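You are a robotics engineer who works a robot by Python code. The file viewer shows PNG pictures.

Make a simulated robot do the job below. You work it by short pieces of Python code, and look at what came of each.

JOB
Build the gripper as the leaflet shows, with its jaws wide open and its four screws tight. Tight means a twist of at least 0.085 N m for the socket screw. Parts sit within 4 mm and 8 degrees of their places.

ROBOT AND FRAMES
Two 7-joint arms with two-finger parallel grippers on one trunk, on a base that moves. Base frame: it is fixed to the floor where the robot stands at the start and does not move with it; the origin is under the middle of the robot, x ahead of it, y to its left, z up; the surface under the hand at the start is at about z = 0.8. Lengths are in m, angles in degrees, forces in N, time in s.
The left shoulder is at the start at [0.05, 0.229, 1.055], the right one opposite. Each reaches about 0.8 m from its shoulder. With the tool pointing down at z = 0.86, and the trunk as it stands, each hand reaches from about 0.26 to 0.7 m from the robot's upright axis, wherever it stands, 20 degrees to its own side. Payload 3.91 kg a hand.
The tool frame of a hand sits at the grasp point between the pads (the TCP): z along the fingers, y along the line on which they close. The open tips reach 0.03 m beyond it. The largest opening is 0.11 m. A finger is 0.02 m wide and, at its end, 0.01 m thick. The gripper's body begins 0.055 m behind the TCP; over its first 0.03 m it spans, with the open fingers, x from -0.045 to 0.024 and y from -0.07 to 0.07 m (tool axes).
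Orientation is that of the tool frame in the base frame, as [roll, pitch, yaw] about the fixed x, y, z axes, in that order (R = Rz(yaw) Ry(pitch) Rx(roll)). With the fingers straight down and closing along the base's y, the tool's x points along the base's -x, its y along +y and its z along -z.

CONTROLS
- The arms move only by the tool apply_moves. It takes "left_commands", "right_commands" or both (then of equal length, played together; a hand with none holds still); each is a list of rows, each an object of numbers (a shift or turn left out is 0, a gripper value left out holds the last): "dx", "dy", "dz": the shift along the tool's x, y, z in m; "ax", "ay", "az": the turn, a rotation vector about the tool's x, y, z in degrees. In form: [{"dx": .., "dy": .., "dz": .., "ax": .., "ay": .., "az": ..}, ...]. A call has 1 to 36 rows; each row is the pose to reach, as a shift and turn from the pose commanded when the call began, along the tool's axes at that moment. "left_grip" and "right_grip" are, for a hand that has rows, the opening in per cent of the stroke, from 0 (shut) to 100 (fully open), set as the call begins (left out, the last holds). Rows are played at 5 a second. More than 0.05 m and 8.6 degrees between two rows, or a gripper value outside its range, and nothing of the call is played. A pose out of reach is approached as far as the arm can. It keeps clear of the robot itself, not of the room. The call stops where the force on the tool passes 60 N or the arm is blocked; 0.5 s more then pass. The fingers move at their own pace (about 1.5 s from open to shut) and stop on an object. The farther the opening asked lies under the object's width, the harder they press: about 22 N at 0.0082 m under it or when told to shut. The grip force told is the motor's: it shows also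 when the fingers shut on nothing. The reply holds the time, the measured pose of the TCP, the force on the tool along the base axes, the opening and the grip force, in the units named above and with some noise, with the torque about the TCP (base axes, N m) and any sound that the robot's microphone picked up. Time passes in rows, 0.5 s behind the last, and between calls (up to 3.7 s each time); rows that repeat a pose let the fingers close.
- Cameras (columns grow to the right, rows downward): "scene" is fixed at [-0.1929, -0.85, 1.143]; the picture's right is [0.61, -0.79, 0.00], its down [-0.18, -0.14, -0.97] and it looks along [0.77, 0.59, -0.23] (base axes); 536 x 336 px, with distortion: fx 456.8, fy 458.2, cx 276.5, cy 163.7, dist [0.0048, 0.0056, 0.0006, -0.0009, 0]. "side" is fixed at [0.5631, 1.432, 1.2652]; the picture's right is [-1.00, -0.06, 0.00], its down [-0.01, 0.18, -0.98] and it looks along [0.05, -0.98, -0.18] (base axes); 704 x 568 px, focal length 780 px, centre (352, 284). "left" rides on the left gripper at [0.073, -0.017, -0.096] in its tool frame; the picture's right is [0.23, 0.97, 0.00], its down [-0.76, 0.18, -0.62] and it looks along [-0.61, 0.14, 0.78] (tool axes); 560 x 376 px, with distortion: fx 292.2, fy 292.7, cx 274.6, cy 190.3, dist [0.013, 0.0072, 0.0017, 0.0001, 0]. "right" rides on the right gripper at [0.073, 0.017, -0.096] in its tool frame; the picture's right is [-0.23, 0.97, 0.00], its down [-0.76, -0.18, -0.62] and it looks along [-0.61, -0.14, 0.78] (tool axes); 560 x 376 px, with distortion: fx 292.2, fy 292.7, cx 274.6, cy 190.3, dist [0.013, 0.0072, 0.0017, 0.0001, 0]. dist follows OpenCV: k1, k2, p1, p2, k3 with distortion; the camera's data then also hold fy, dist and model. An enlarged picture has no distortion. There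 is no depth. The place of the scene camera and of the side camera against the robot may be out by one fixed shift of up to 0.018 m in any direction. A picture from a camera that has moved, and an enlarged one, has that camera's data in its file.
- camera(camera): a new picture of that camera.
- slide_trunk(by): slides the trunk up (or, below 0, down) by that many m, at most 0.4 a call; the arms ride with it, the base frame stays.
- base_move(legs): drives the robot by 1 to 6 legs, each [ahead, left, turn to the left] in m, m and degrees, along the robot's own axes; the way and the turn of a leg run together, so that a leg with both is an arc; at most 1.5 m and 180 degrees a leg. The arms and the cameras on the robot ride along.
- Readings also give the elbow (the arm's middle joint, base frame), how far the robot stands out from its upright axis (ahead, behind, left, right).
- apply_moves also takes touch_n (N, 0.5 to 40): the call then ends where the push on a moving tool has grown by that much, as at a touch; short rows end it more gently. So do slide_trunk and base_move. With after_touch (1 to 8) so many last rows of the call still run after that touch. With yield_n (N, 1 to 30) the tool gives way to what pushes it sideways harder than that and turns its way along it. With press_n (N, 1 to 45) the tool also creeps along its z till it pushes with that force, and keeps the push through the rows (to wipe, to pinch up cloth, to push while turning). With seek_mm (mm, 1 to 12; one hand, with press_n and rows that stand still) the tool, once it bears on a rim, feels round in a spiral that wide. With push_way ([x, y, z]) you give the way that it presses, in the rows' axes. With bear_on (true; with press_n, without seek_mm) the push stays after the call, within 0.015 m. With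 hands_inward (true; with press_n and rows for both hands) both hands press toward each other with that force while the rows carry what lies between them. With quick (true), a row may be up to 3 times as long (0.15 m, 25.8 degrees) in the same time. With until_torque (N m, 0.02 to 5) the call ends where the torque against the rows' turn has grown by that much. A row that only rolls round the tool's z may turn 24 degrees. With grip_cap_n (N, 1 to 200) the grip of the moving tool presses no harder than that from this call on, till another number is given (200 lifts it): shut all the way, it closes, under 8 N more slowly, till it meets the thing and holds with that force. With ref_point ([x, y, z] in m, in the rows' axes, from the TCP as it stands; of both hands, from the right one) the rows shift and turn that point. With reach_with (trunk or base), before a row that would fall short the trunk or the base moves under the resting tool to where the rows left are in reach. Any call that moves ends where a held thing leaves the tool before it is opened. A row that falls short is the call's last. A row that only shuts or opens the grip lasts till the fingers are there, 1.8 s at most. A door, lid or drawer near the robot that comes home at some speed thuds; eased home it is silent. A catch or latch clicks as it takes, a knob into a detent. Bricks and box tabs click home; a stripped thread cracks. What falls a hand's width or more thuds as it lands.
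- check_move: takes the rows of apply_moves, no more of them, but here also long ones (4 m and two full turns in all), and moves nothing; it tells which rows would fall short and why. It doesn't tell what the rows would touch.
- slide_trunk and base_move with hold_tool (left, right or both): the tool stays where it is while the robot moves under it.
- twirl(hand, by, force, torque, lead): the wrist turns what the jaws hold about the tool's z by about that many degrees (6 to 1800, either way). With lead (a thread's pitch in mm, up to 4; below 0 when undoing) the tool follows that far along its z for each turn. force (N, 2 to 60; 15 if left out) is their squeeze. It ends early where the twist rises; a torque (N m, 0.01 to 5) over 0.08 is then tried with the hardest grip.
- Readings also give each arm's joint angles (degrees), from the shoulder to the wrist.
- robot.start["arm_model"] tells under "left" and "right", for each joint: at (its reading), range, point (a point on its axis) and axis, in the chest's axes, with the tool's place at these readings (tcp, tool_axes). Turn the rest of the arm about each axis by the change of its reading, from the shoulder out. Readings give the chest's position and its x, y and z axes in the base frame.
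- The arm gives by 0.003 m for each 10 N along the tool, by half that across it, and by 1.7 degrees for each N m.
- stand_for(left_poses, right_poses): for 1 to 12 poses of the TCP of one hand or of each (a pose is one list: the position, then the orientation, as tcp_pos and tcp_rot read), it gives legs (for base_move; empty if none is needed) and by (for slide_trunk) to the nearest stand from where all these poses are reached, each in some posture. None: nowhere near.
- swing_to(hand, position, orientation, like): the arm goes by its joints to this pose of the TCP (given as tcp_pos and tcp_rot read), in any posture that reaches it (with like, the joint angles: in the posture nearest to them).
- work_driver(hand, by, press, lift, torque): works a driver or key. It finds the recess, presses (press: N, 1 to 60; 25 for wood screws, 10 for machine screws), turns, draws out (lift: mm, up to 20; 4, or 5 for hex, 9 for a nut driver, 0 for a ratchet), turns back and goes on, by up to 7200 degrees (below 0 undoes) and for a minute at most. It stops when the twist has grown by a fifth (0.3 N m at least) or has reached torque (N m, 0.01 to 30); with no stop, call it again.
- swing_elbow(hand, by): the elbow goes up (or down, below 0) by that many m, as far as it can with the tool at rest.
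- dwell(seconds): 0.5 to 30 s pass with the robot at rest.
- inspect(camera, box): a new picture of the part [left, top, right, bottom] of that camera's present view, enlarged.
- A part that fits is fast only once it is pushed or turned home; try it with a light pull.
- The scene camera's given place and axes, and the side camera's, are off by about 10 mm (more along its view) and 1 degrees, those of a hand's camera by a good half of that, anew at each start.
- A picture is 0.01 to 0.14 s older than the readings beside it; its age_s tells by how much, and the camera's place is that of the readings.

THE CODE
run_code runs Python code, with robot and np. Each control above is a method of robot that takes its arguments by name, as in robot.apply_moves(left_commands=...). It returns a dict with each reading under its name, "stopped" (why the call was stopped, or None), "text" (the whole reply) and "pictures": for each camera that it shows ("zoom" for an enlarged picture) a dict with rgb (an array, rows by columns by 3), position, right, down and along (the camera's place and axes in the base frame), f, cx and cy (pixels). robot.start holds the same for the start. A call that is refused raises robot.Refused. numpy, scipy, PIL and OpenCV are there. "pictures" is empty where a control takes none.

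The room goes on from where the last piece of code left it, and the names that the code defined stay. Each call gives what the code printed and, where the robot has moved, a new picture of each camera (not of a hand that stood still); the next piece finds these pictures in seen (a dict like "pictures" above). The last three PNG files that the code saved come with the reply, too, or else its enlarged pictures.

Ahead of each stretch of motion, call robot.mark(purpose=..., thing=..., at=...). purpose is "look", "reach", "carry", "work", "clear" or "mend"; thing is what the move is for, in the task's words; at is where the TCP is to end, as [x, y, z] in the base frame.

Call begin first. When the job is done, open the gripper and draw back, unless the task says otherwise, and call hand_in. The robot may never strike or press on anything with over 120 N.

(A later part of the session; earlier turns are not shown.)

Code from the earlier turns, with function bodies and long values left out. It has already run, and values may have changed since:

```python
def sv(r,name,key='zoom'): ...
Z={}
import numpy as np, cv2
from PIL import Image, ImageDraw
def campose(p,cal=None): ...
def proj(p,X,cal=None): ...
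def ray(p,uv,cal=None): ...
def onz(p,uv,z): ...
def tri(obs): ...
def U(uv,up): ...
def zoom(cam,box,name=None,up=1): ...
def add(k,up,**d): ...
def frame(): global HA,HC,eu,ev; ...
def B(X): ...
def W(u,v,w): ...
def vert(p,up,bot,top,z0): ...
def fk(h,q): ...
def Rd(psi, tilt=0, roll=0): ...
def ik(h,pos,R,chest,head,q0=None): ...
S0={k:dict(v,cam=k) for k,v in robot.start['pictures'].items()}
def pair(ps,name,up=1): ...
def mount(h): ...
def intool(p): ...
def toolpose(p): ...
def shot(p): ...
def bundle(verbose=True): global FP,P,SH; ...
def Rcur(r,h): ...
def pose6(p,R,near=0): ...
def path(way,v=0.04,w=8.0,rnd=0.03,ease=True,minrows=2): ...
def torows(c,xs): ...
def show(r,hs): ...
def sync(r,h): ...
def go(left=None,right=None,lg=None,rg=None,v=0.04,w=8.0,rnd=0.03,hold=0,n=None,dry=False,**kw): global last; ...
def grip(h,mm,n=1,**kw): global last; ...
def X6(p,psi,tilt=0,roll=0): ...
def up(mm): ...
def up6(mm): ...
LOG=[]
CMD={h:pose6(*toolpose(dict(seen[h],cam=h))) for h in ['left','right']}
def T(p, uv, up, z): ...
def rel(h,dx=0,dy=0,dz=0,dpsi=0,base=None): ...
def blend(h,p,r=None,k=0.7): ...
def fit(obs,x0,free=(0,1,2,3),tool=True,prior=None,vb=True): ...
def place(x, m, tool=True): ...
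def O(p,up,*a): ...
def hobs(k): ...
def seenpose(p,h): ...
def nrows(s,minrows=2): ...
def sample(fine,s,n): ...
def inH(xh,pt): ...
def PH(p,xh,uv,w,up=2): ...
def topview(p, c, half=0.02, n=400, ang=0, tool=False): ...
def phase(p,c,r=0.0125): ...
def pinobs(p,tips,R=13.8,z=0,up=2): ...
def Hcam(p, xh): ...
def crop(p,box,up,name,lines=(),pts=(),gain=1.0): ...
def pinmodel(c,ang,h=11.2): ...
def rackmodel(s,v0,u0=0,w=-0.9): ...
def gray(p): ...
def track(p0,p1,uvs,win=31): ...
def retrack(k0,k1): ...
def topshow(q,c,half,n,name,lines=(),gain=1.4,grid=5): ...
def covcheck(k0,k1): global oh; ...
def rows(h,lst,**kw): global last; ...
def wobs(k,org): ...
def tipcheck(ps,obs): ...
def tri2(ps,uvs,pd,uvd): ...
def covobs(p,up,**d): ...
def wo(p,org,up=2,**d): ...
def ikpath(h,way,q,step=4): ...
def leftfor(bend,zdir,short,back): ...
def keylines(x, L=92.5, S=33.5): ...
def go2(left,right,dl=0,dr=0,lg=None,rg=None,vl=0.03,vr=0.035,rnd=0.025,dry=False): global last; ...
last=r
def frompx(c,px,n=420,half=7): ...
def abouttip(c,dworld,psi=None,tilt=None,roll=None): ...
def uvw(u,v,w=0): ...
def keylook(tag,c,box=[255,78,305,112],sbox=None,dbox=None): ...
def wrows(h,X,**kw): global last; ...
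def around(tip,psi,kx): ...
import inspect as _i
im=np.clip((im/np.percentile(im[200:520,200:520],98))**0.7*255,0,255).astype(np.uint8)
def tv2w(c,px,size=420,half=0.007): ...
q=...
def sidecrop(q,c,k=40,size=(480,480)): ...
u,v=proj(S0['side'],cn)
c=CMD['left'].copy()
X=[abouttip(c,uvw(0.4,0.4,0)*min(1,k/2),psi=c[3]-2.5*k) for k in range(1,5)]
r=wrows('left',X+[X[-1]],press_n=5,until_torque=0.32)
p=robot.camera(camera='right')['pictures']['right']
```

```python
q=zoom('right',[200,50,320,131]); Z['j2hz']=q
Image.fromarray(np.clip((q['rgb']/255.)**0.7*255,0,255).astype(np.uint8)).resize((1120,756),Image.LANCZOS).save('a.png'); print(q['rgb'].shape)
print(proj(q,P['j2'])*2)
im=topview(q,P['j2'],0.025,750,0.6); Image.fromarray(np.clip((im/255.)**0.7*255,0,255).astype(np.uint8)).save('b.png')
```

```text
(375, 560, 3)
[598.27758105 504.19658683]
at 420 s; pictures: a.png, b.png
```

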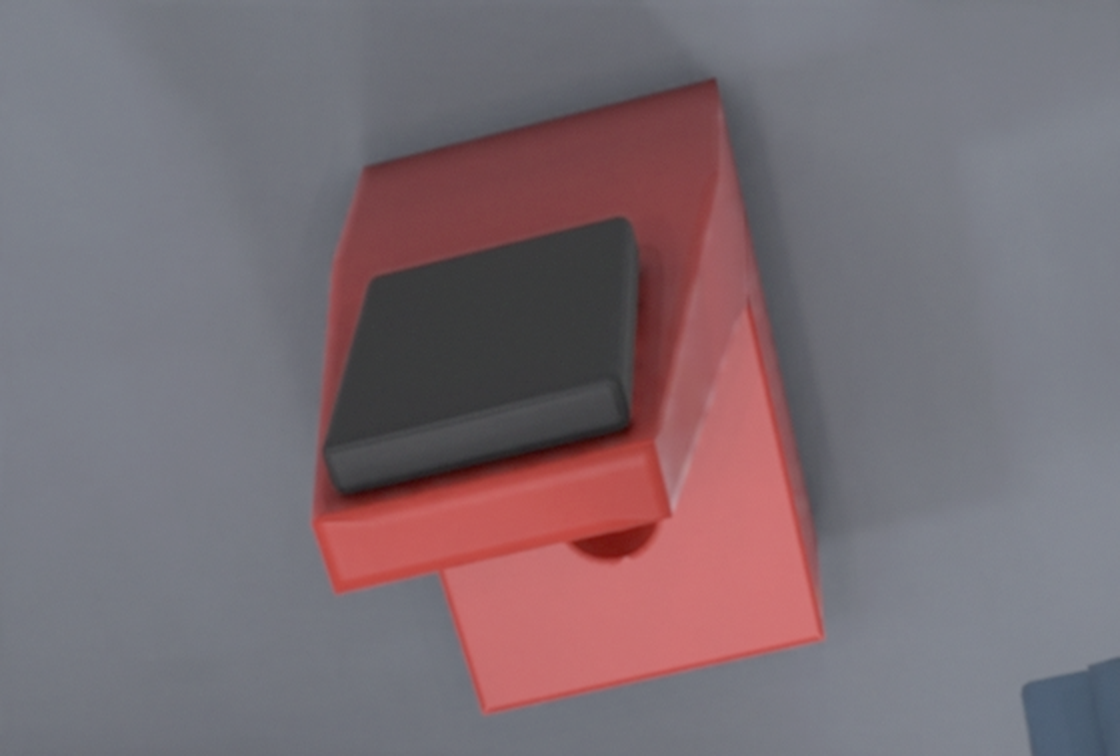

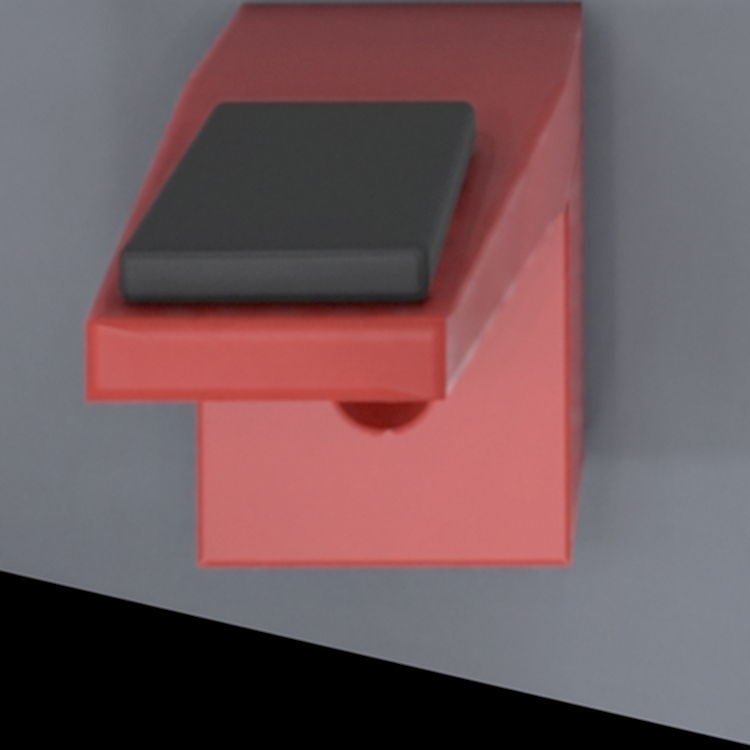

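```python
JM=dict(bl=(-12.4,12.45,0),br=(-12.4,-12.45,0),rr=(12.4,-12.45,0),rl=(12.4,12.45,0),fl=(20.4,12.45,-17),fr=(20.4,-12.45,-17),tfl=(20.4,9,45),tfr=(20.4,-9,45),tbl=(16.4,9,45),tbr=(16.4,-9,45))
def jobs(p,up,**d): return [(p,JM[k],U(uv,up)) for k,uv in d.items()]
ob=jobs(q,2,bl=(484,714),br=(825,638),rr=(750,300),fl=(364,167),fr=(716,78),tfl=(313,520),tfr=(656,440),tbl=(335,594),tbr=(672,515))
x=fit(ob,[0,0,82,0])
x=fit(ob[:5],[0,0,82,0])
for k,uv in dict(tfl=(313,520),tfr=(656,440),tbl=(335,594),tbr=(672,515)).items():
    print(k,[PH(q,np.r_[x],uv,w) for w in (43,45,47)])
print(B(toolpose(q)[0]), B(CMD['right'][:3]))
```

```text
fit [ 1.7400e+00 -4.0000e-02  8.3300e+01  1.8025e+02  0.0000e+00  0.0000e+00] res [ 5.3  4.5 10.1  1.4  1.3  1.4  2.   0.6  1.7]
fit [2.2600e+00 1.5000e-01 8.0720e+01 1.8022e+02 0.0000e+00 0.0000e+00] res [1.4 1.1 7.5 1.  2.2]
tfl [array([20.21,  8.95, 43.  ]), array([20.97,  8.46, 45.  ]), array([21.73,  7.97, 47.  ])]
tfr [array([20.27, -8.99, 43.  ]), array([21.03, -9.21, 45.  ]), array([21.79, -9.43, 47.  ])]
tbl [array([16.15,  9.11, 43.  ]), array([16.97,  8.62, 45.  ]), array([17.79,  8.12, 47.  ])]
tbr [array([16.31, -8.85, 43.  ]), array([17.12, -9.07, 45.  ]), array([17.94, -9.29, 47.  ])]
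[ -23.5 -339.2   46.1] [ -22.  -338.3   47.5]
at 420 s; pictures: none, as the robot has not moved
```

```python
def plan(c,wps,v=0.035,w=8.0,rnd=0.025,n=None):
    f,s=path([np.array(c)]+list(wps),v,w,rnd); return list(sample(f,s,n or nrows(s)))
def both(XL,XR,lg=None,rg=None,dry=False,**kw):
    global last
    n=max(len(XL),len(XR)); X={'left':list(XL)+[XL[-1]]*(n-len(XL)),'right':list(XR)+[XR[-1]]*(n-len(XR))}
    a={h+'_commands':torows(CMD[h],X[h]) for h in X}
    if dry: print(n,'rows',robot.check_move(**a)['text']); return
    if lg is not None: a['left_grip']=lg/1.1
    if rg is not None: a['right_grip']=rg/1.1
    r=robot.apply_moves(**a,**kw); last=r; LOG.append(r['text'])
    for h in X: CMD[h]=np.array(X[h][-1]).copy()
    show(r,X)
    if r['stopped']:
        for h in X: sync(r,h)
    return r
c=CMD['left'].copy(); p0=c[3]
XL=[abouttip(c,up(0.5),psi=p0+4),abouttip(c,up(1.2),psi=p0+8),abouttip(c,up(3.5),psi=p0+8),abouttip(c,up(7.5),psi=p0+8),abouttip(c,up(13),psi=p0+8)]
XL+=plan(XL[-1],[abouttip(c,uvw(0,10,36),psi=p0+10),X6(W(-10,270,145),20,1.5,0)],v=0.04)
tgt=rel('right',4.7,0.1,69.0)
XR=plan(CMD['right'],[rel('right',4.0,0.1,25),tgt],v=0.014,rnd=0.01)
print(len(XL),len(XR),B(tgt[:3]))
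both(XL,XR,dry=True)
robot.mark(purpose='reach',thing='first red jaw (the key hand draws clear)',at=tgt[:3].tolist())
r=both(XL,XR)
q=zoom('right',[190,70,370,191]); Z['j2g']=q
Image.fromarray(np.clip((q['rgb']/255.)**0.7*255,0,255).astype(np.uint8)).resize((1120,750),Image.LANCZOS).save('a.png')
```

```text
16 9 [ -17.4 -337.   -21.5]
16 rows every row is in reach
t 423.4 stopped: None
  left B [ -8.4 270.4 141.2] ang [20.1  1.2 -0.2] meas-cmd [ 1.6 -0.1 -3.8] F [0.4, -0.2, 0.6] T [-0.01, -0.01, 0.0] w 0.0042 g 22.7 q [102.8, 52.4, -83.0, 96.0, -81.4, 105.7, -99.4]
  right B [ -18.7 -337.9  -23.7] ang [-1.794e+02  1.000e-01  1.000e-01] meas-cmd [-1.4 -0.5 -2.3] F [-0.5, 0.8, 0.2] T [0.02, -0.02, 0.05] w 0.0479 g 0.0 q [84.4, 64.3, -88.1, 101.4, -93.0, 87.6, 21.1]
  | left joints allow a turn about the tool's z of: [70.0, -270.0] / right joints allow a turn about the tool's z of: [150.0, -190.0]
at 423 s; pictures: scene, right, left, side, a.png
```

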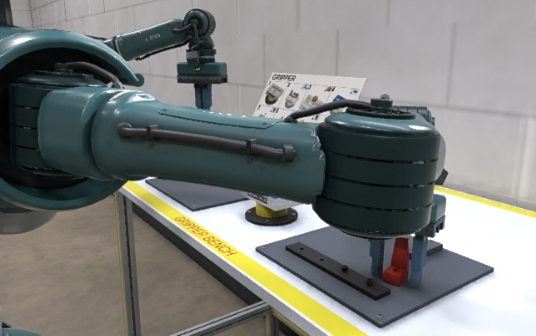

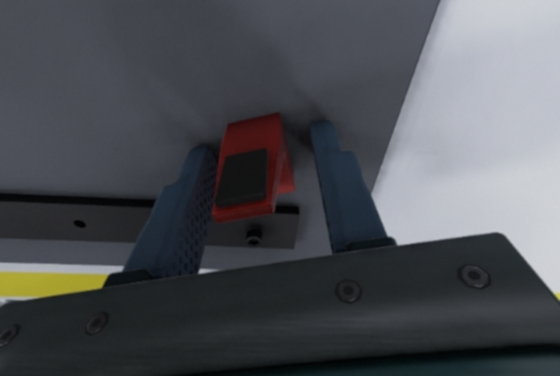

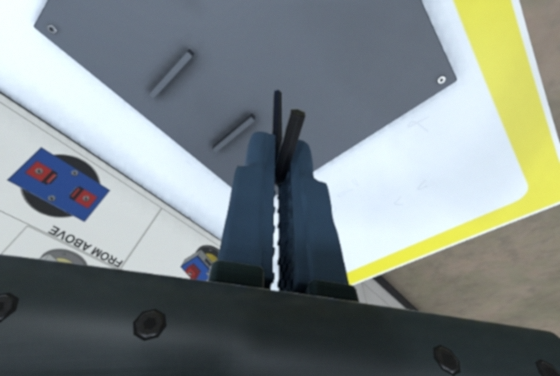

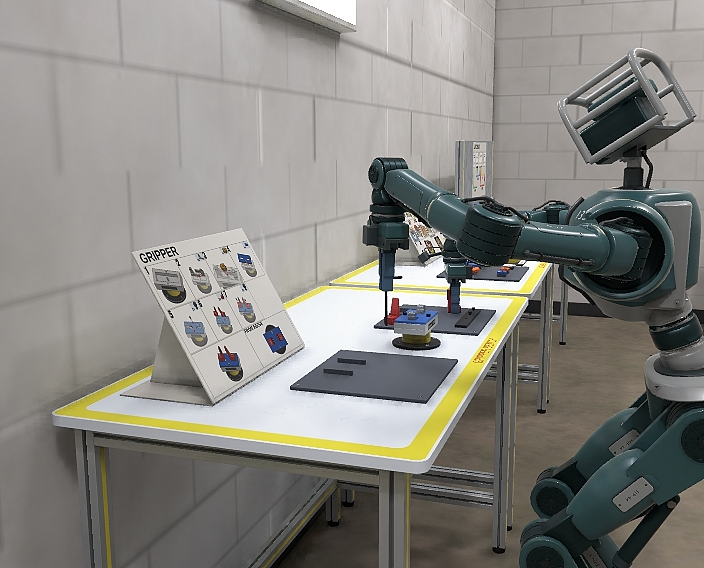

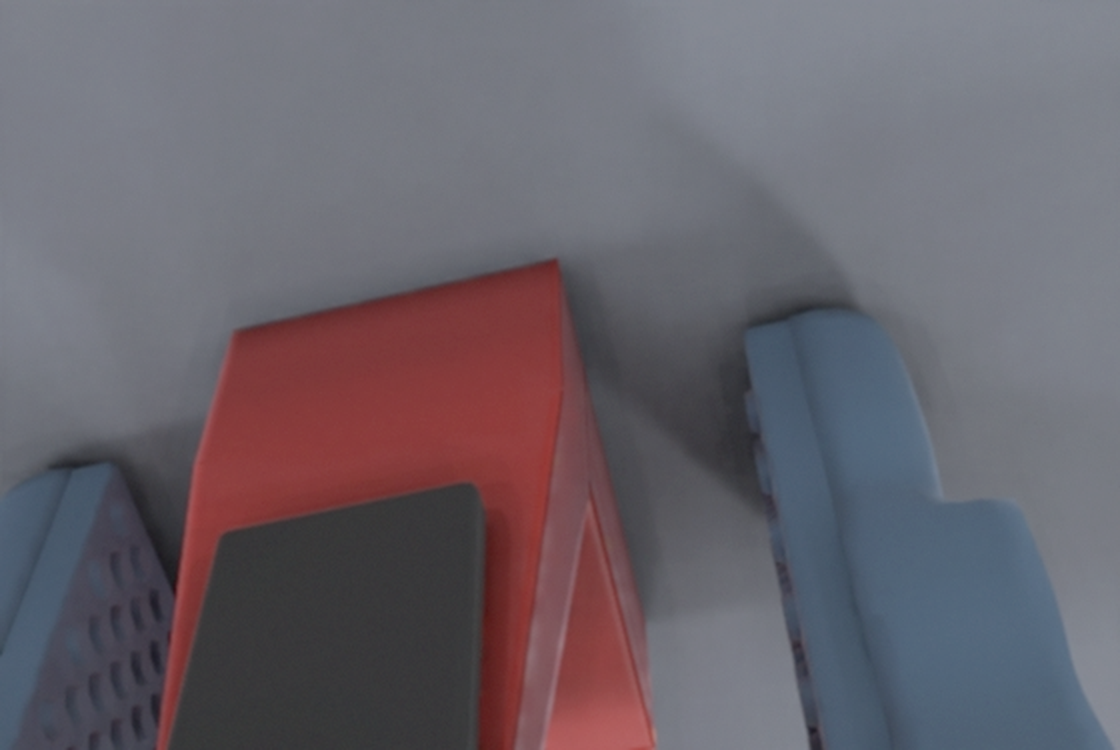

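```python
q2=zoom('right',[170,100,350,230]); Z['j2g2']=q2
Image.fromarray(np.clip((q2['rgb']/255.)**0.7*255,0,255).astype(np.uint8)).resize((q2['rgb'].shape[1]*2,q2['rgb'].shape[0]*2),Image.LANCZOS).save('a.png'); print(q2['rgb'].shape)
x=fit(jobs(q,2,fl=(234,331),fr=(557,259),br=(656,745)),[-3,0,13,180])
```

```text
(375, 560, 3)
fit [-2.710e+00  3.000e-02  1.398e+01  1.805e+02  0.000e+00  0.000e+00] res [0.3 0.4 0.2]
at 423 s; pictures: a.png
```

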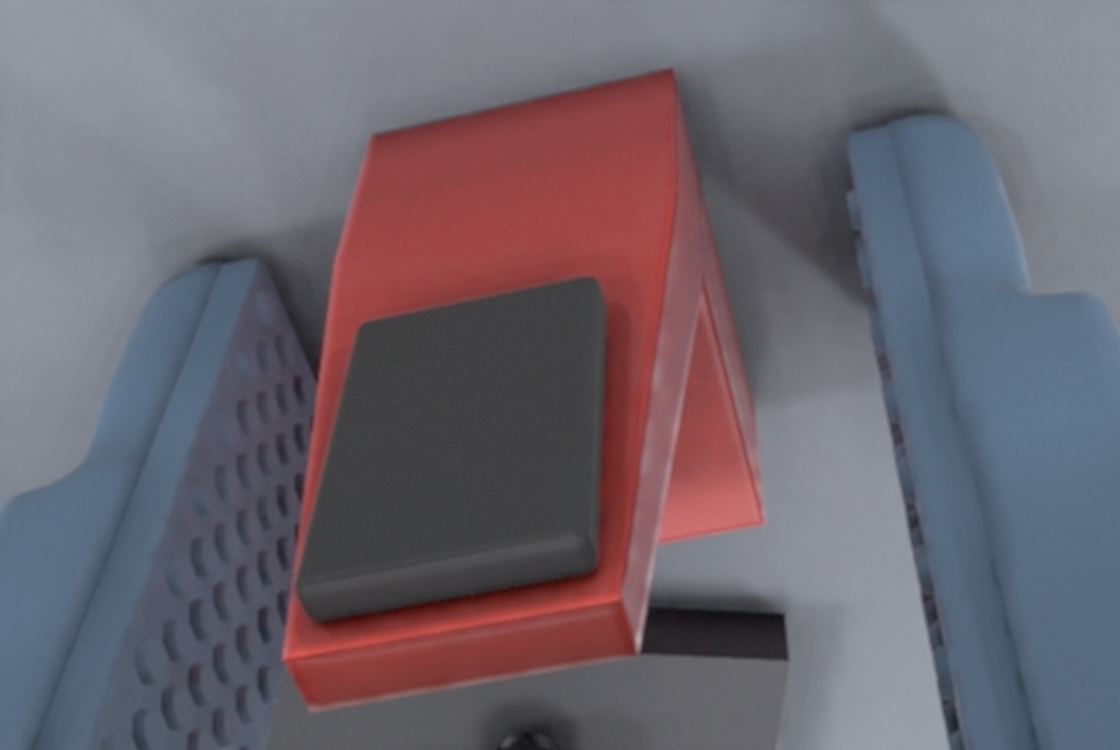

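```python
robot.mark(purpose='reach',thing='first red jaw',at=CMD['right'][:3].tolist())
r=grip('right',0)
print(r['right_width'],r['right_gripper_force'])
if 0.02<r['right_width']<0.027:
    c=CMD['right'].copy(); tgt=X6(W(-0.4,-60,66),-106)
    X=[c+up6(d) for d in (1.5,4,8,14)]
    X+=plan(X[-1],[X6(W(-15,-320,35),-172),X6(W(-2,-130,68),-118),tgt],v=0.035,rnd=0.04)
    robot.mark(purpose='carry',thing='first red jaw to its post',at=W(-0.4,-36.3,41).tolist())
    r=wrows('right',X)
    q=zoom('right',[170,100,350,230]); Z['j2c']=q
    Image.fromarray(np.clip((q['rgb']/255.)**0.7*255,0,255).astype(np.uint8)).resize((1120,750),Image.LANCZOS).save('a.png')
    q=zoom('right',[130,0,400,181]); Z['j2c2']=q
    Image.fromarray(np.clip((q['rgb']/255.)**0.8*255,0,255).astype(np.uint8)).resize((1120,750),Image.LANCZOS).save('b.png')
```

```text
t 424.2 stopped: None
  right B [ -18.6 -337.9  -23.7] ang [-1.794e+02  1.000e-01  1.000e-01] meas-cmd [-1.3 -0.5 -2.3] F [0.8, -0.5, 0.4] T [0.03, 0.0, 0.01] w 0.0247 g 21.7 q [84.4, 64.3, -88.2, 101.4, -93.0, 87.6, 21.1]
  | right joints allow a turn about the tool's z of: [150.0, -190.0]
0.0247 21.7
t 428.1 stopped: None
  right B [  1.1 -62.2  63.7] ang [-1.061e+02  1.000e-01 -1.000e-01] meas-cmd [ 0.9 -2.6 -2.3] F [0.1, 0.7, -0.1] T [0.0, -0.01, 0.01] w 0.0247 g 21.7 q [91.8, 22.3, -83.8, 90.2, -88.3, 96.9, -21.2]
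  | right joints allow a turn about the tool's z of: [190.0, -150.0]
at 428 s; pictures: scene, right, side, a.png, b.png
```

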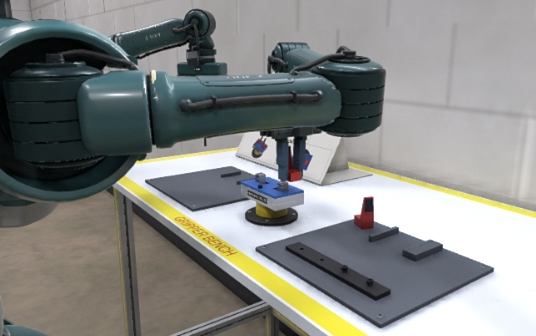

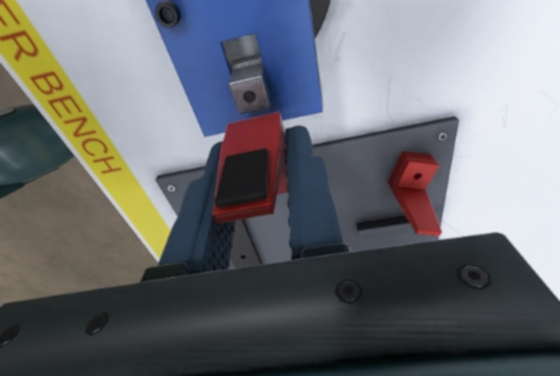

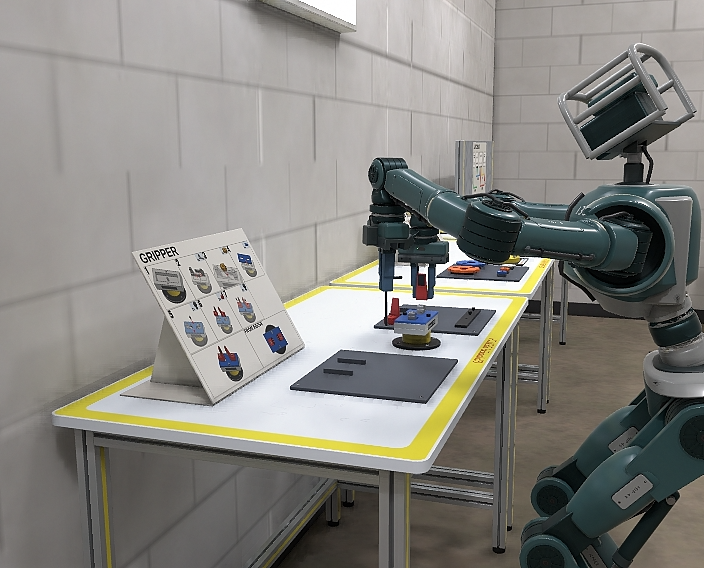

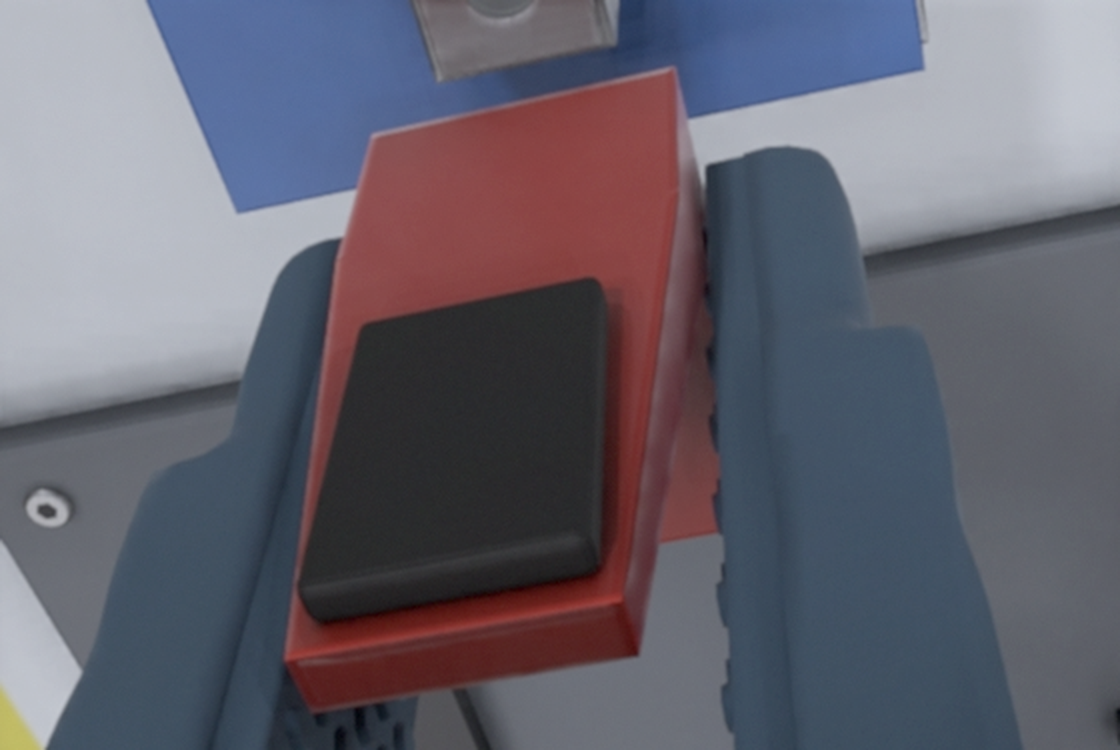

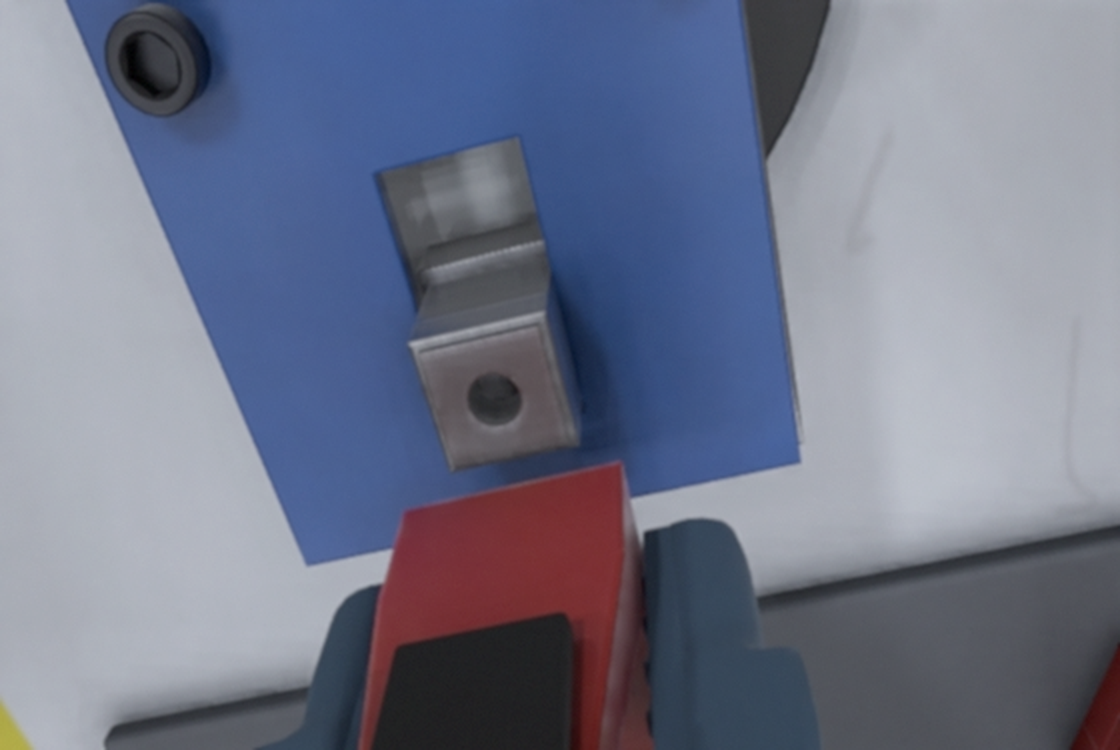

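```python
JM.update(tfl=(20.3,9,43.1),tfr=(20.3,-9,43.1),tbl=(16.3,9,43.1),tbr=(16.3,-9,43.1))
xj=fit(jobs(Z['j2c'],2,fl=(371,135),fr=(675,67),tfl=(285,660),tfr=(622,597),tbl=(311,712),tbr=(639,655)),[-3,0,14,180],free=(0,1,2,3,5))
xj=fit(jobs(Z['j2c'],2,fl=(371,135),fr=(675,67),tfl=(285,660),tfr=(622,597),tbl=(311,712),tbr=(639,655)),[-3,0,14,180])
q=Z['j2c2']
ob=covobs(q,2,mm=(308,566),pm=(801,462))+O(q,2,(-26.8,0,10.5),(153,67))
xc=fit(ob,[62,0,64,90])
xc2=fit(ob,[62,0,64,-90]) 
print('tool pose',B(toolpose(q)[0]))
qq=zoom('right',[215,55,290,125]); Z['post2']=qq
Image.fromarray(np.clip((qq['rgb']/255.)**0.8*255,0,255).astype(np.uint8)).resize((1120,750),Image.LANCZOS).save('a.png')
```

```text
fit [ -1.95   0.38  12.21 180.56   0.    -0.42] res [1.1 0.2 0.7 0.8 0.4 0.9]
fit [ -1.8    0.62  11.59 180.8    0.     0.  ] res [1.9 0.9 1.4 0.1 0.3 1.4]
fit [62.21 -1.29 63.4  89.83  0.    0.  ] res [0.6 0.4 0.3]
fit [62.21 -1.29 63.4  89.83  0.    0.  ] res [0.6 0.4 0.3]
tool pose [ -0.1 -61.4  62.6]
at 428 s; pictures: a.png
```

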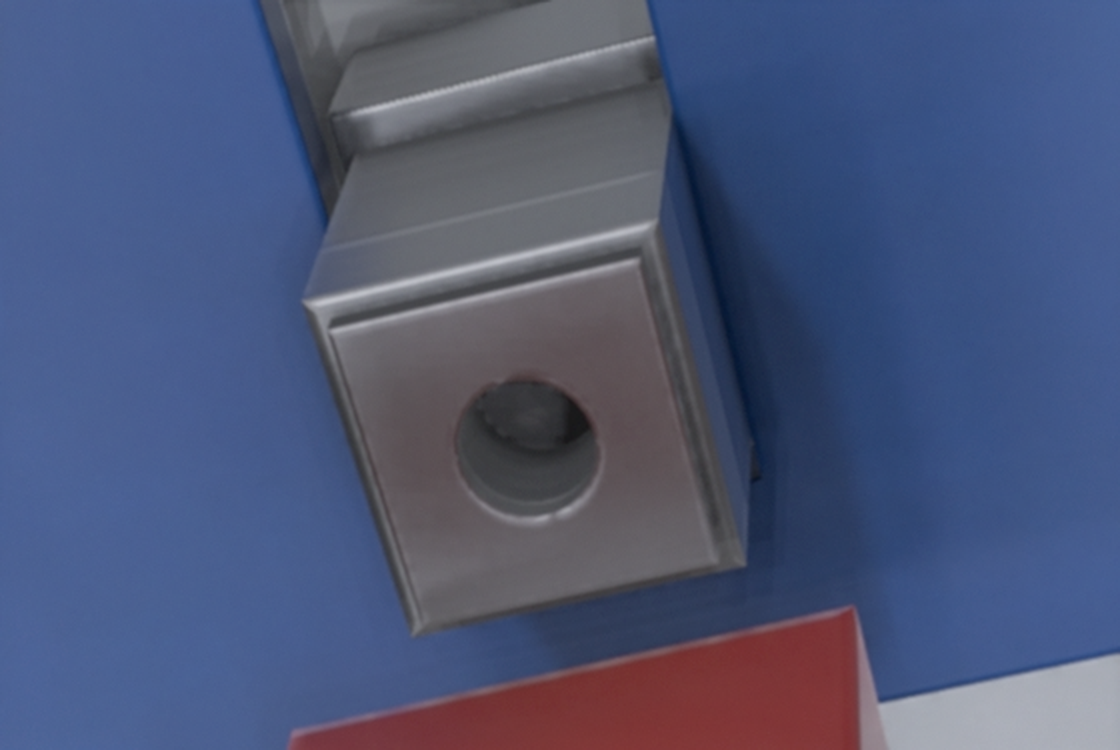

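```python
xj=fit(jobs(Z['j2c'],2,fl=(371,135),fr=(675,67),tfl=(285,660),tfr=(622,597),tbl=(311,712),tbr=(639,655)),[-3,0,12.6,180],free=(0,1,3,5))
for nm,uv in dict(hole=(530,449),a=(329,328),b=(639,260),c=(719,563),d=(419,627)).items():
    print(nm,PH(qq,xc,uv,21.8),(T(qq,uv,2,(xc[2]-21.8)/1000)*1000).round(2))
for nm,uv in dict(a=(304,301),b=(657,222),c=(746,566),d=(414,636)).items():
    print(nm,PH(qq,xc,uv,20.3))
for uv in ((376,172),(520,137)): print(PH(q,xc,uv,5))
```

```text
fit [ -2.13   0.24  12.6  180.47   0.    -0.59] res [1.2 0.6 0.6 1.1 0.9 0.6]
hole [  0.55 -38.61  21.8 ] [23.59 -0.85 41.6 ]
a [ -6.45 -31.53  21.8 ] [30.7  -7.83 41.6 ]
b [  7.35 -31.71  21.8 ] [30.47  5.97 41.6 ]
c [  7.44 -45.61  21.8 ] [16.58  6.02 41.6 ]
d [ -6.74 -45.54  21.8 ] [16.69 -8.16 41.6 ]
a [ -7.48 -30.64  20.3 ]
b [  8.32 -30.8   20.3 ]
c [  8.42 -46.64  20.3 ]
d [ -7.45 -46.53  20.3 ]
[ -8.43 -15.81   5.  ]
[  8.62 -16.02   5.  ]
at 428 s; pictures: none, as the robot has not moved
```

```python
POSTM=np.array([0.47,-38.65,21.8]); XJ=np.array([-2.15,0.25,12.6])
t=rel('right',25.7,-1.2,9.5,-1.2)
X=plan(CMD['right'],[rel('right',22,-1.1,2,-1),t],v=0.008,rnd=0.008)
r=wrows('right',X+[t])
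q=zoom('right',[130,0,400,181]); Z['j2d']=q
Image.fromarray(np.clip((q['rgb']/255.)**0.8*255,0,255).astype(np.uint8)).resize((1120,750),Image.LANCZOS).save('b.png')
def twoview(c,k=14,size=(560,560),half=(22,20),tag=None,g=0.7):
    ims=[]
    for cam in ('scene','side'):
        u,v=proj(S0[cam],c); qq=zoom(cam,[u-half[0],v-half[1],u+half[0],v+half[1]])
        if tag: Z[tag+cam]=qq
        u,v=proj(qq,c); s=qq['f']/np.linalg.norm(c-qq['position'])/1000; kk=k/s
        M=np.array([[kk,0,size[0]/2-kk*u],[0,kk,size[1]/2-kk*v]]); a=cv2.warpAffine(qq['rgb'],M,size,flags=cv2.INTER_CUBIC); ims.append(np.clip((a/255.)**g*255,0,255).astype(np.uint8))
    Image.fromarray(np.concatenate(ims,1)).save('a.png')
twoview(W(-0.4,-39,24),k=10,tag='j2d')
```

```text
t 430.0 stopped: None
  right B [ -2.4 -35.   54.7] ang [-107.2   -0.    -0.2] meas-cmd [-1.  -0.5 -1.8] F [-0.7, 0.3, 0.2] T [-0.03, 0.01, 0.04] w 0.0247 g 22.3 q [91.1, 18.0, -84.4, 87.9, -89.0, 96.0, -18.2]
  | right joints allow a turn about the tool's z of: [190.0, -150.0]
at 430 s; pictures: scene, right, side, b.png, a.png
```

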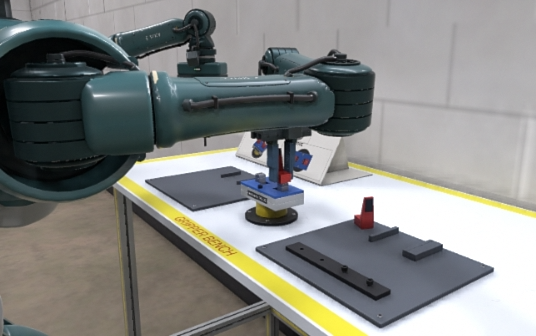

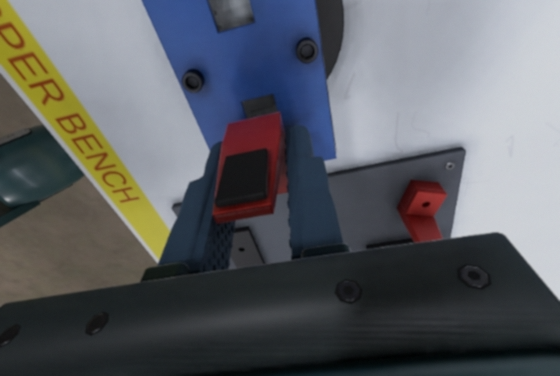

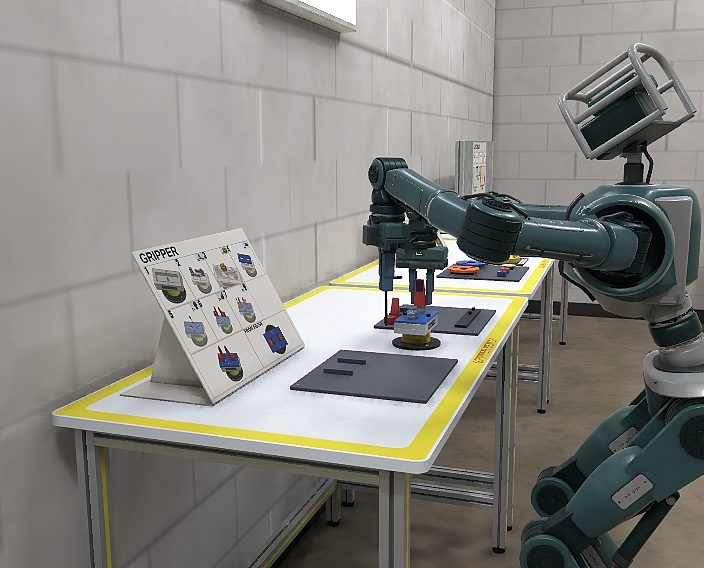

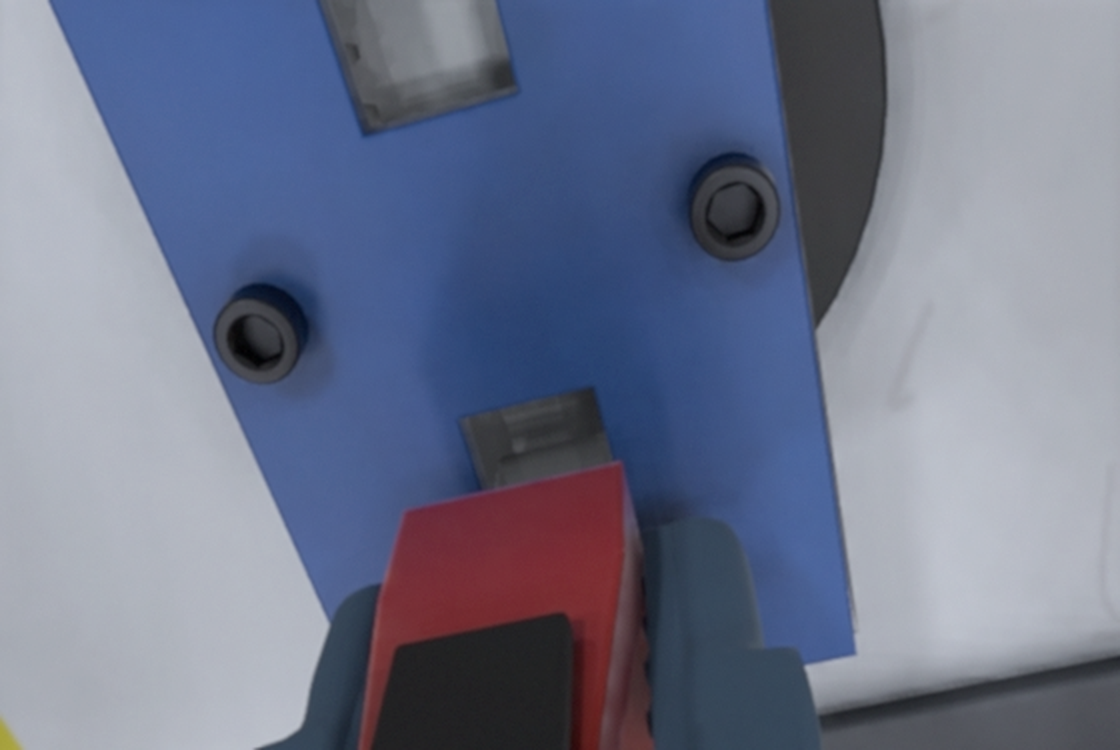

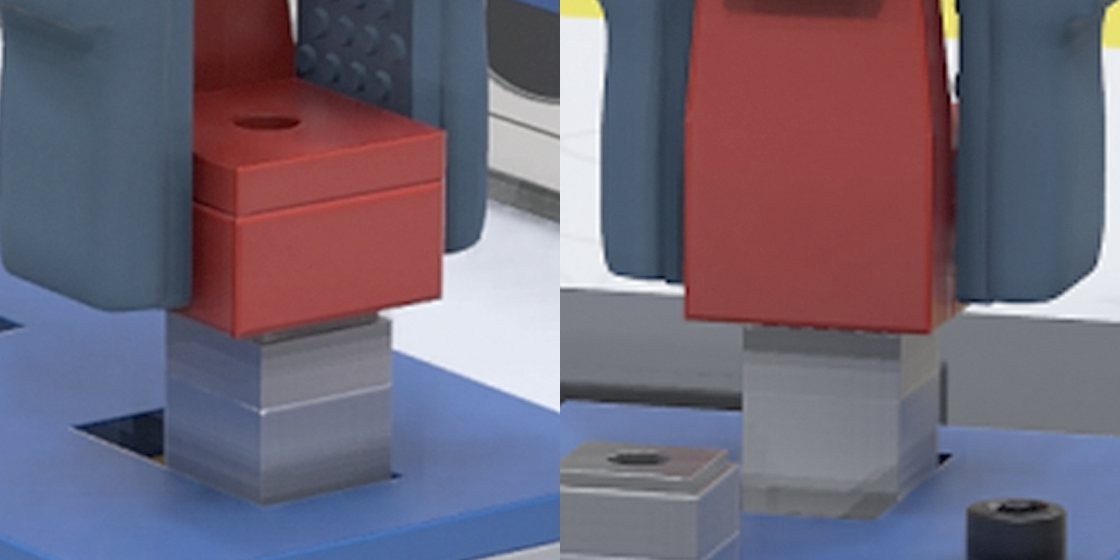

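```python
q=Z['j2d']
ob=covobs(q,2,pm=(856,655))+O(q,2,(-26.8,0,10.5),(257,341),(-8.43,-15.81,5),(459,418),(8.62,-16.02,5),(594,386))
xc2=fit(ob,[36,0,54,90])
print('post in tool',(place(xc2,POSTM,True)*1000).round(2),'jaw',XJ)
for nm,uv,w in (('far',(735,210),10.5),('s1',(363,137),5),('s2',(519,92),5)): print(nm,PH(q,xc2,uv,w))
```

```text
fit [35.7   1.   54.51 90.79  0.    0.  ] res [0.3 0.6 0.5 0.5]
post in tool [-2.94  2.01 32.71] jaw [-2.15  0.25 12.6 ]
far [28.1   0.77 10.5 ]
s1 [-8.82 15.91  5.  ]
s2 [ 8.46 15.97  5.  ]
at 430 s; pictures: none, as the robot has not moved
```

```python
r=rows('right',[(0.1,1.0,0.3),(0.1,1.8,1.0),(0.1,1.8,2.5),(0.1,1.8,4.5),(0.1,1.8,7),(0.1,1.8,10),(0.1,1.8,13),(0.1,1.8,16),(0.1,1.8,18)],touch_n=4)
twoview(W(-0.4,-39,24),k=10,tag='j2e')
```

```text
t 432.4 stopped: stopped in row 9 (right hand): the force on the tool changed by as much as was asked; the commanded pose now lies on the row's line, as far along as the tool got
  right B [ -1.5 -34.5  41.7] ang [-1.072e+02 -0.000e+00 -1.000e-01] meas-cmd [-1.7  0.2  3.2] F [-0.1, -0.7, 1.3] T [-0.01, -0.03, 0.02] w 0.0247 g 22.3 q [89.9, 18.0, -85.2, 87.6, -90.2, 94.8, -18.6]
  | right joints allow a turn about the tool's z of: [190.0, -150.0] / stopped in row 9 (right hand): the force on the tool changed by as much as was asked; the commanded pose now lies on the row's line, as far along as the tool got
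at 432 s; pictures: scene, right, side, a.png
```

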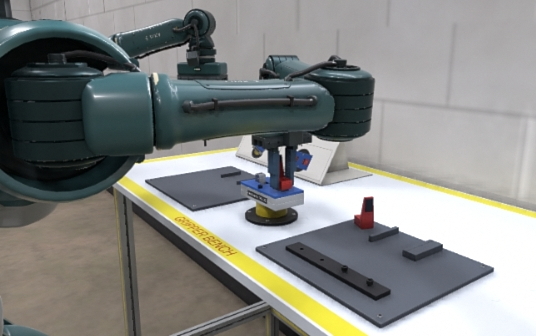

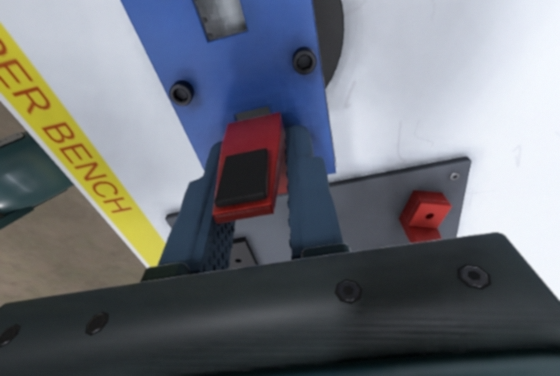

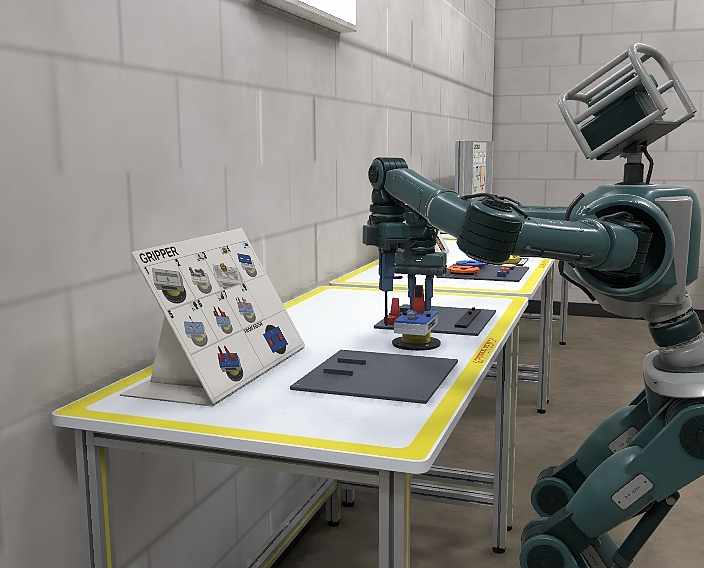

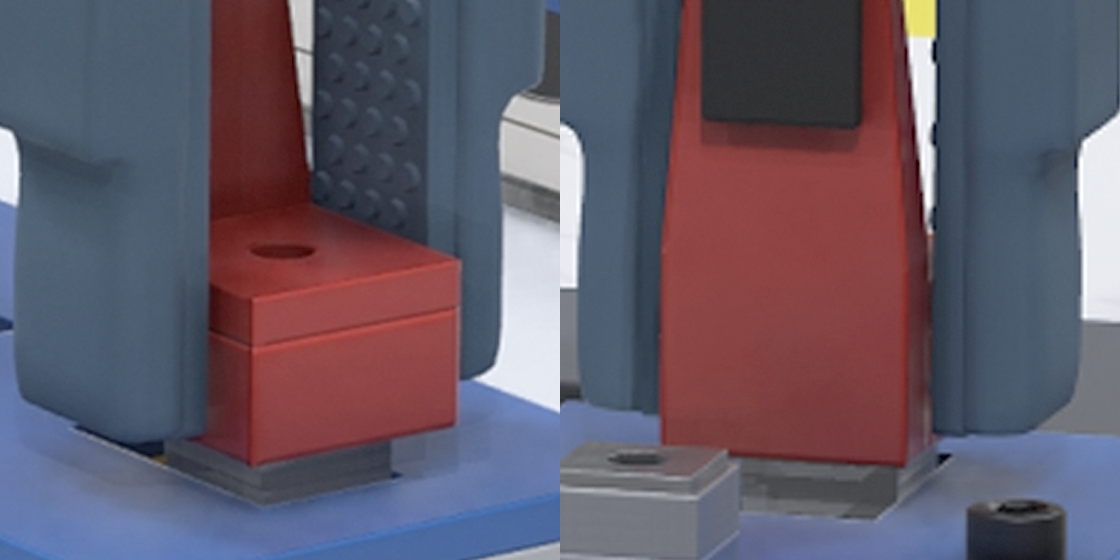

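```python
robot.mark(purpose='clear',thing='first red jaw',at=W(0,-75,52).tolist())
r=grip('right',48)
c=CMD['right'].copy()
hd=np.radians(-126.5); tgt=X6(P['j1']+np.array([np.cos(hd),np.sin(hd),0])*0.003+up(76),-126.5)
robot.mark(purpose='reach',thing='second red jaw',at=(tgt[:3]-up(61)).tolist())
X=plan(c,[X6(W(-1,-50,52),-107),X6(W(3,-90,56),-110),X6(W(85,-145,52),-124),tgt],v=0.03,rnd=0.02)
r=wrows('right',X)
q=zoom('right',[190,40,340,141]); Z['j1h']=q
Image.fromarray(np.clip((q['rgb']/255.)**0.7*255,0,255).astype(np.uint8)).resize((1120,750),Image.LANCZOS).save('b.png')
twoview(W(-0.4,-39,24),k=10,tag='j2f')
```

```text
t 433.1 stopped: None
  right B [ -1.4 -34.4  41.7] ang [-1.072e+02 -0.000e+00 -1.000e-01] meas-cmd [0.1 0.  0. ] F [0.2, -0.3, 0.0] T [-0.01, 0.02, -0.01] w 0.0476 g 0.0 q [89.9, 18.0, -85.2, 87.6, -90.2, 94.8, -18.6]
  | right joints allow a turn about the tool's z of: [190.0, -150.0]
t 435.7 stopped: None
  right B [ 105.2 -157.8   39.3] ang [-1.266e+02  1.000e-01  0.000e+00] meas-cmd [ 1.7 -0.6 -0.3] F [-1.1, 0.4, 0.2] T [0.01, 0.0, 0.0] w 0.0476 g 0.0 q [89.9, 24.6, -85.1, 66.3, -92.0, 94.5, -27.2]
  | right joints allow a turn about the tool's z of: [200.0, -140.0]
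at 436 s; pictures: scene, right, side, b.png, a.png
```

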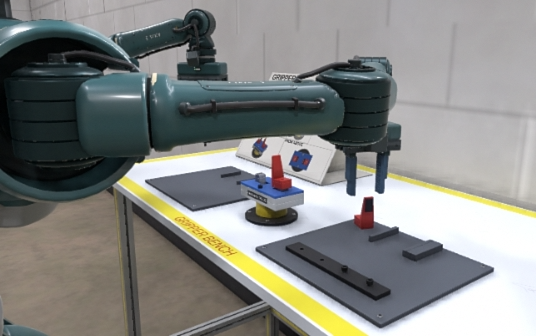

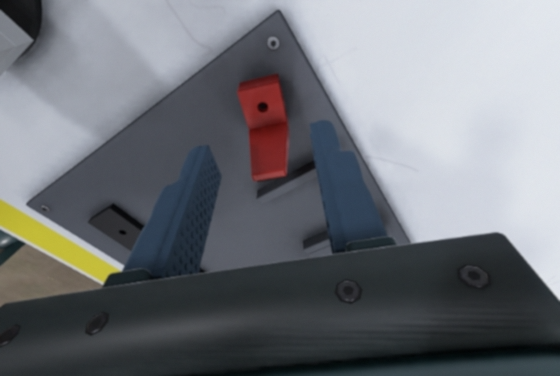

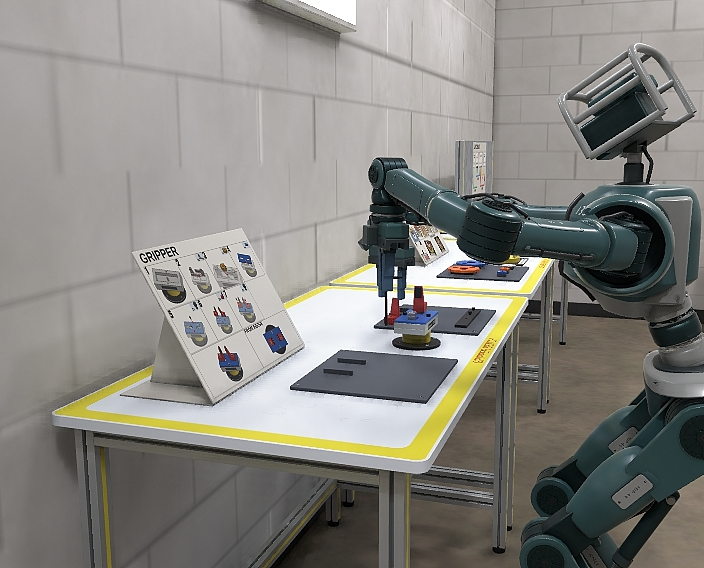

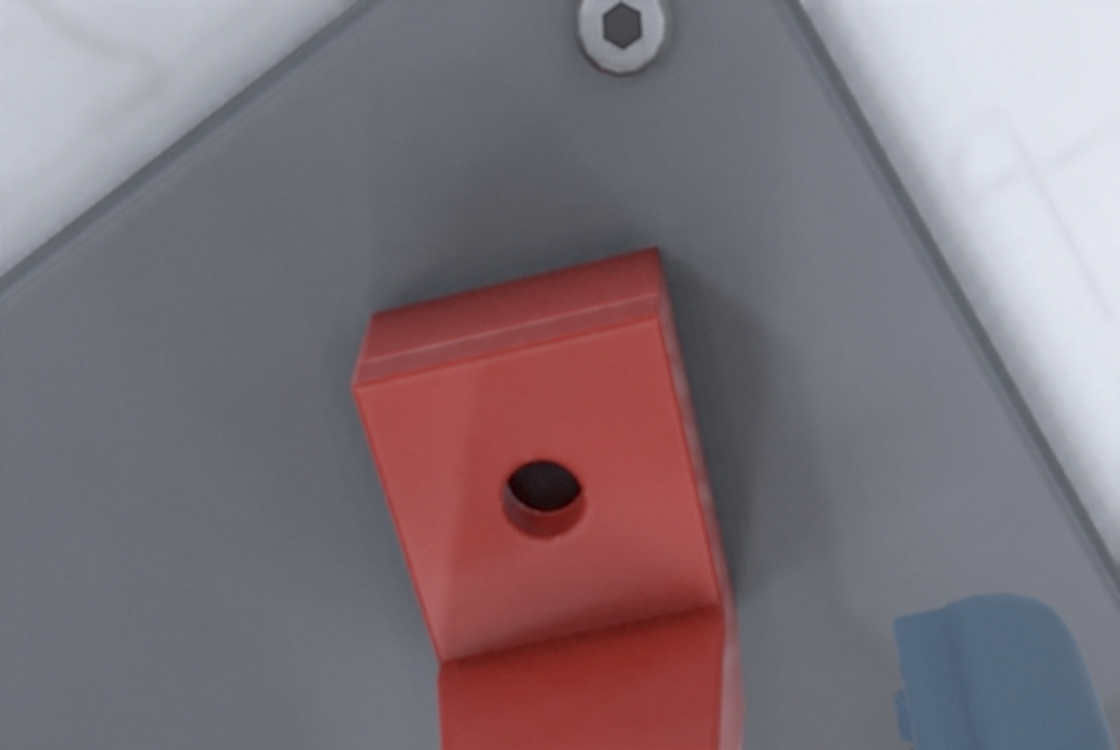

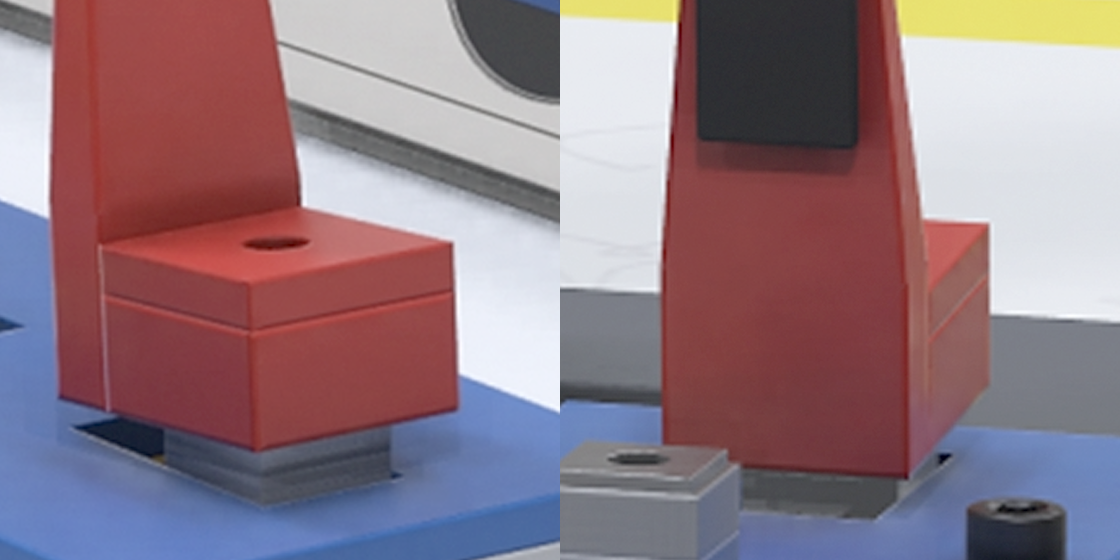

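```python
JM.update(brb=(-12.4,-12.45,-16.9),blb=(-12.4,12.45,-16.9),hole=(0,0,0))
x=fit(jobs(Z['j1h'],2,br=(352,388),bl=(661,317),rr=(441,661),rl=(722,603),brb=(373,314),blb=(657,247),hole=(544,499)),[3,0,76,0])
print(B(toolpose(Z['j1h'])[0]),B(CMD['right'][:3]))
```

```text
fit [ 2.790e+00 -1.120e+00  7.706e+01 -5.000e-02  0.000e+00  0.000e+00] res [0.8 1.3 0.9 0.2 0.4 0.2 0.2]
[ 102.5 -159.    39.3] [ 103.3 -157.7   39.5]
at 436 s; pictures: none, as the robot has not moved
```

```python
tgt=rel('right',-0.2,-1.1,62.3)
robot.mark(purpose='reach',thing='second red jaw',at=tgt[:3].tolist())
r=wrows('right',plan(CMD['right'],[rel('right',-0.2,-1.1,25),tgt],v=0.014,rnd=0.01))
q=zoom('right',[170,100,350,230]); Z['j1g']=q
Image.fromarray(np.clip((q['rgb']/255.)**0.7*255,0,255).astype(np.uint8)).resize((1120,750),Image.LANCZOS).save('a.png')
```

```text
t 437.7 stopped: None
  right B [ 103.  -156.2  -24.1] ang [-1.266e+02  1.000e-01  0.000e+00] meas-cmd [ 1.1  1.  -1.4] F [-0.8, -0.3, -0.2] T [0.0, -0.01, -0.01] w 0.0476 g 0.2 q [84.2, 24.8, -87.2, 66.6, -95.0, 88.3, -27.0]
  | right joints allow a turn about the tool's z of: [200.0, -140.0]
at 438 s; pictures: scene, right, side, a.png
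```

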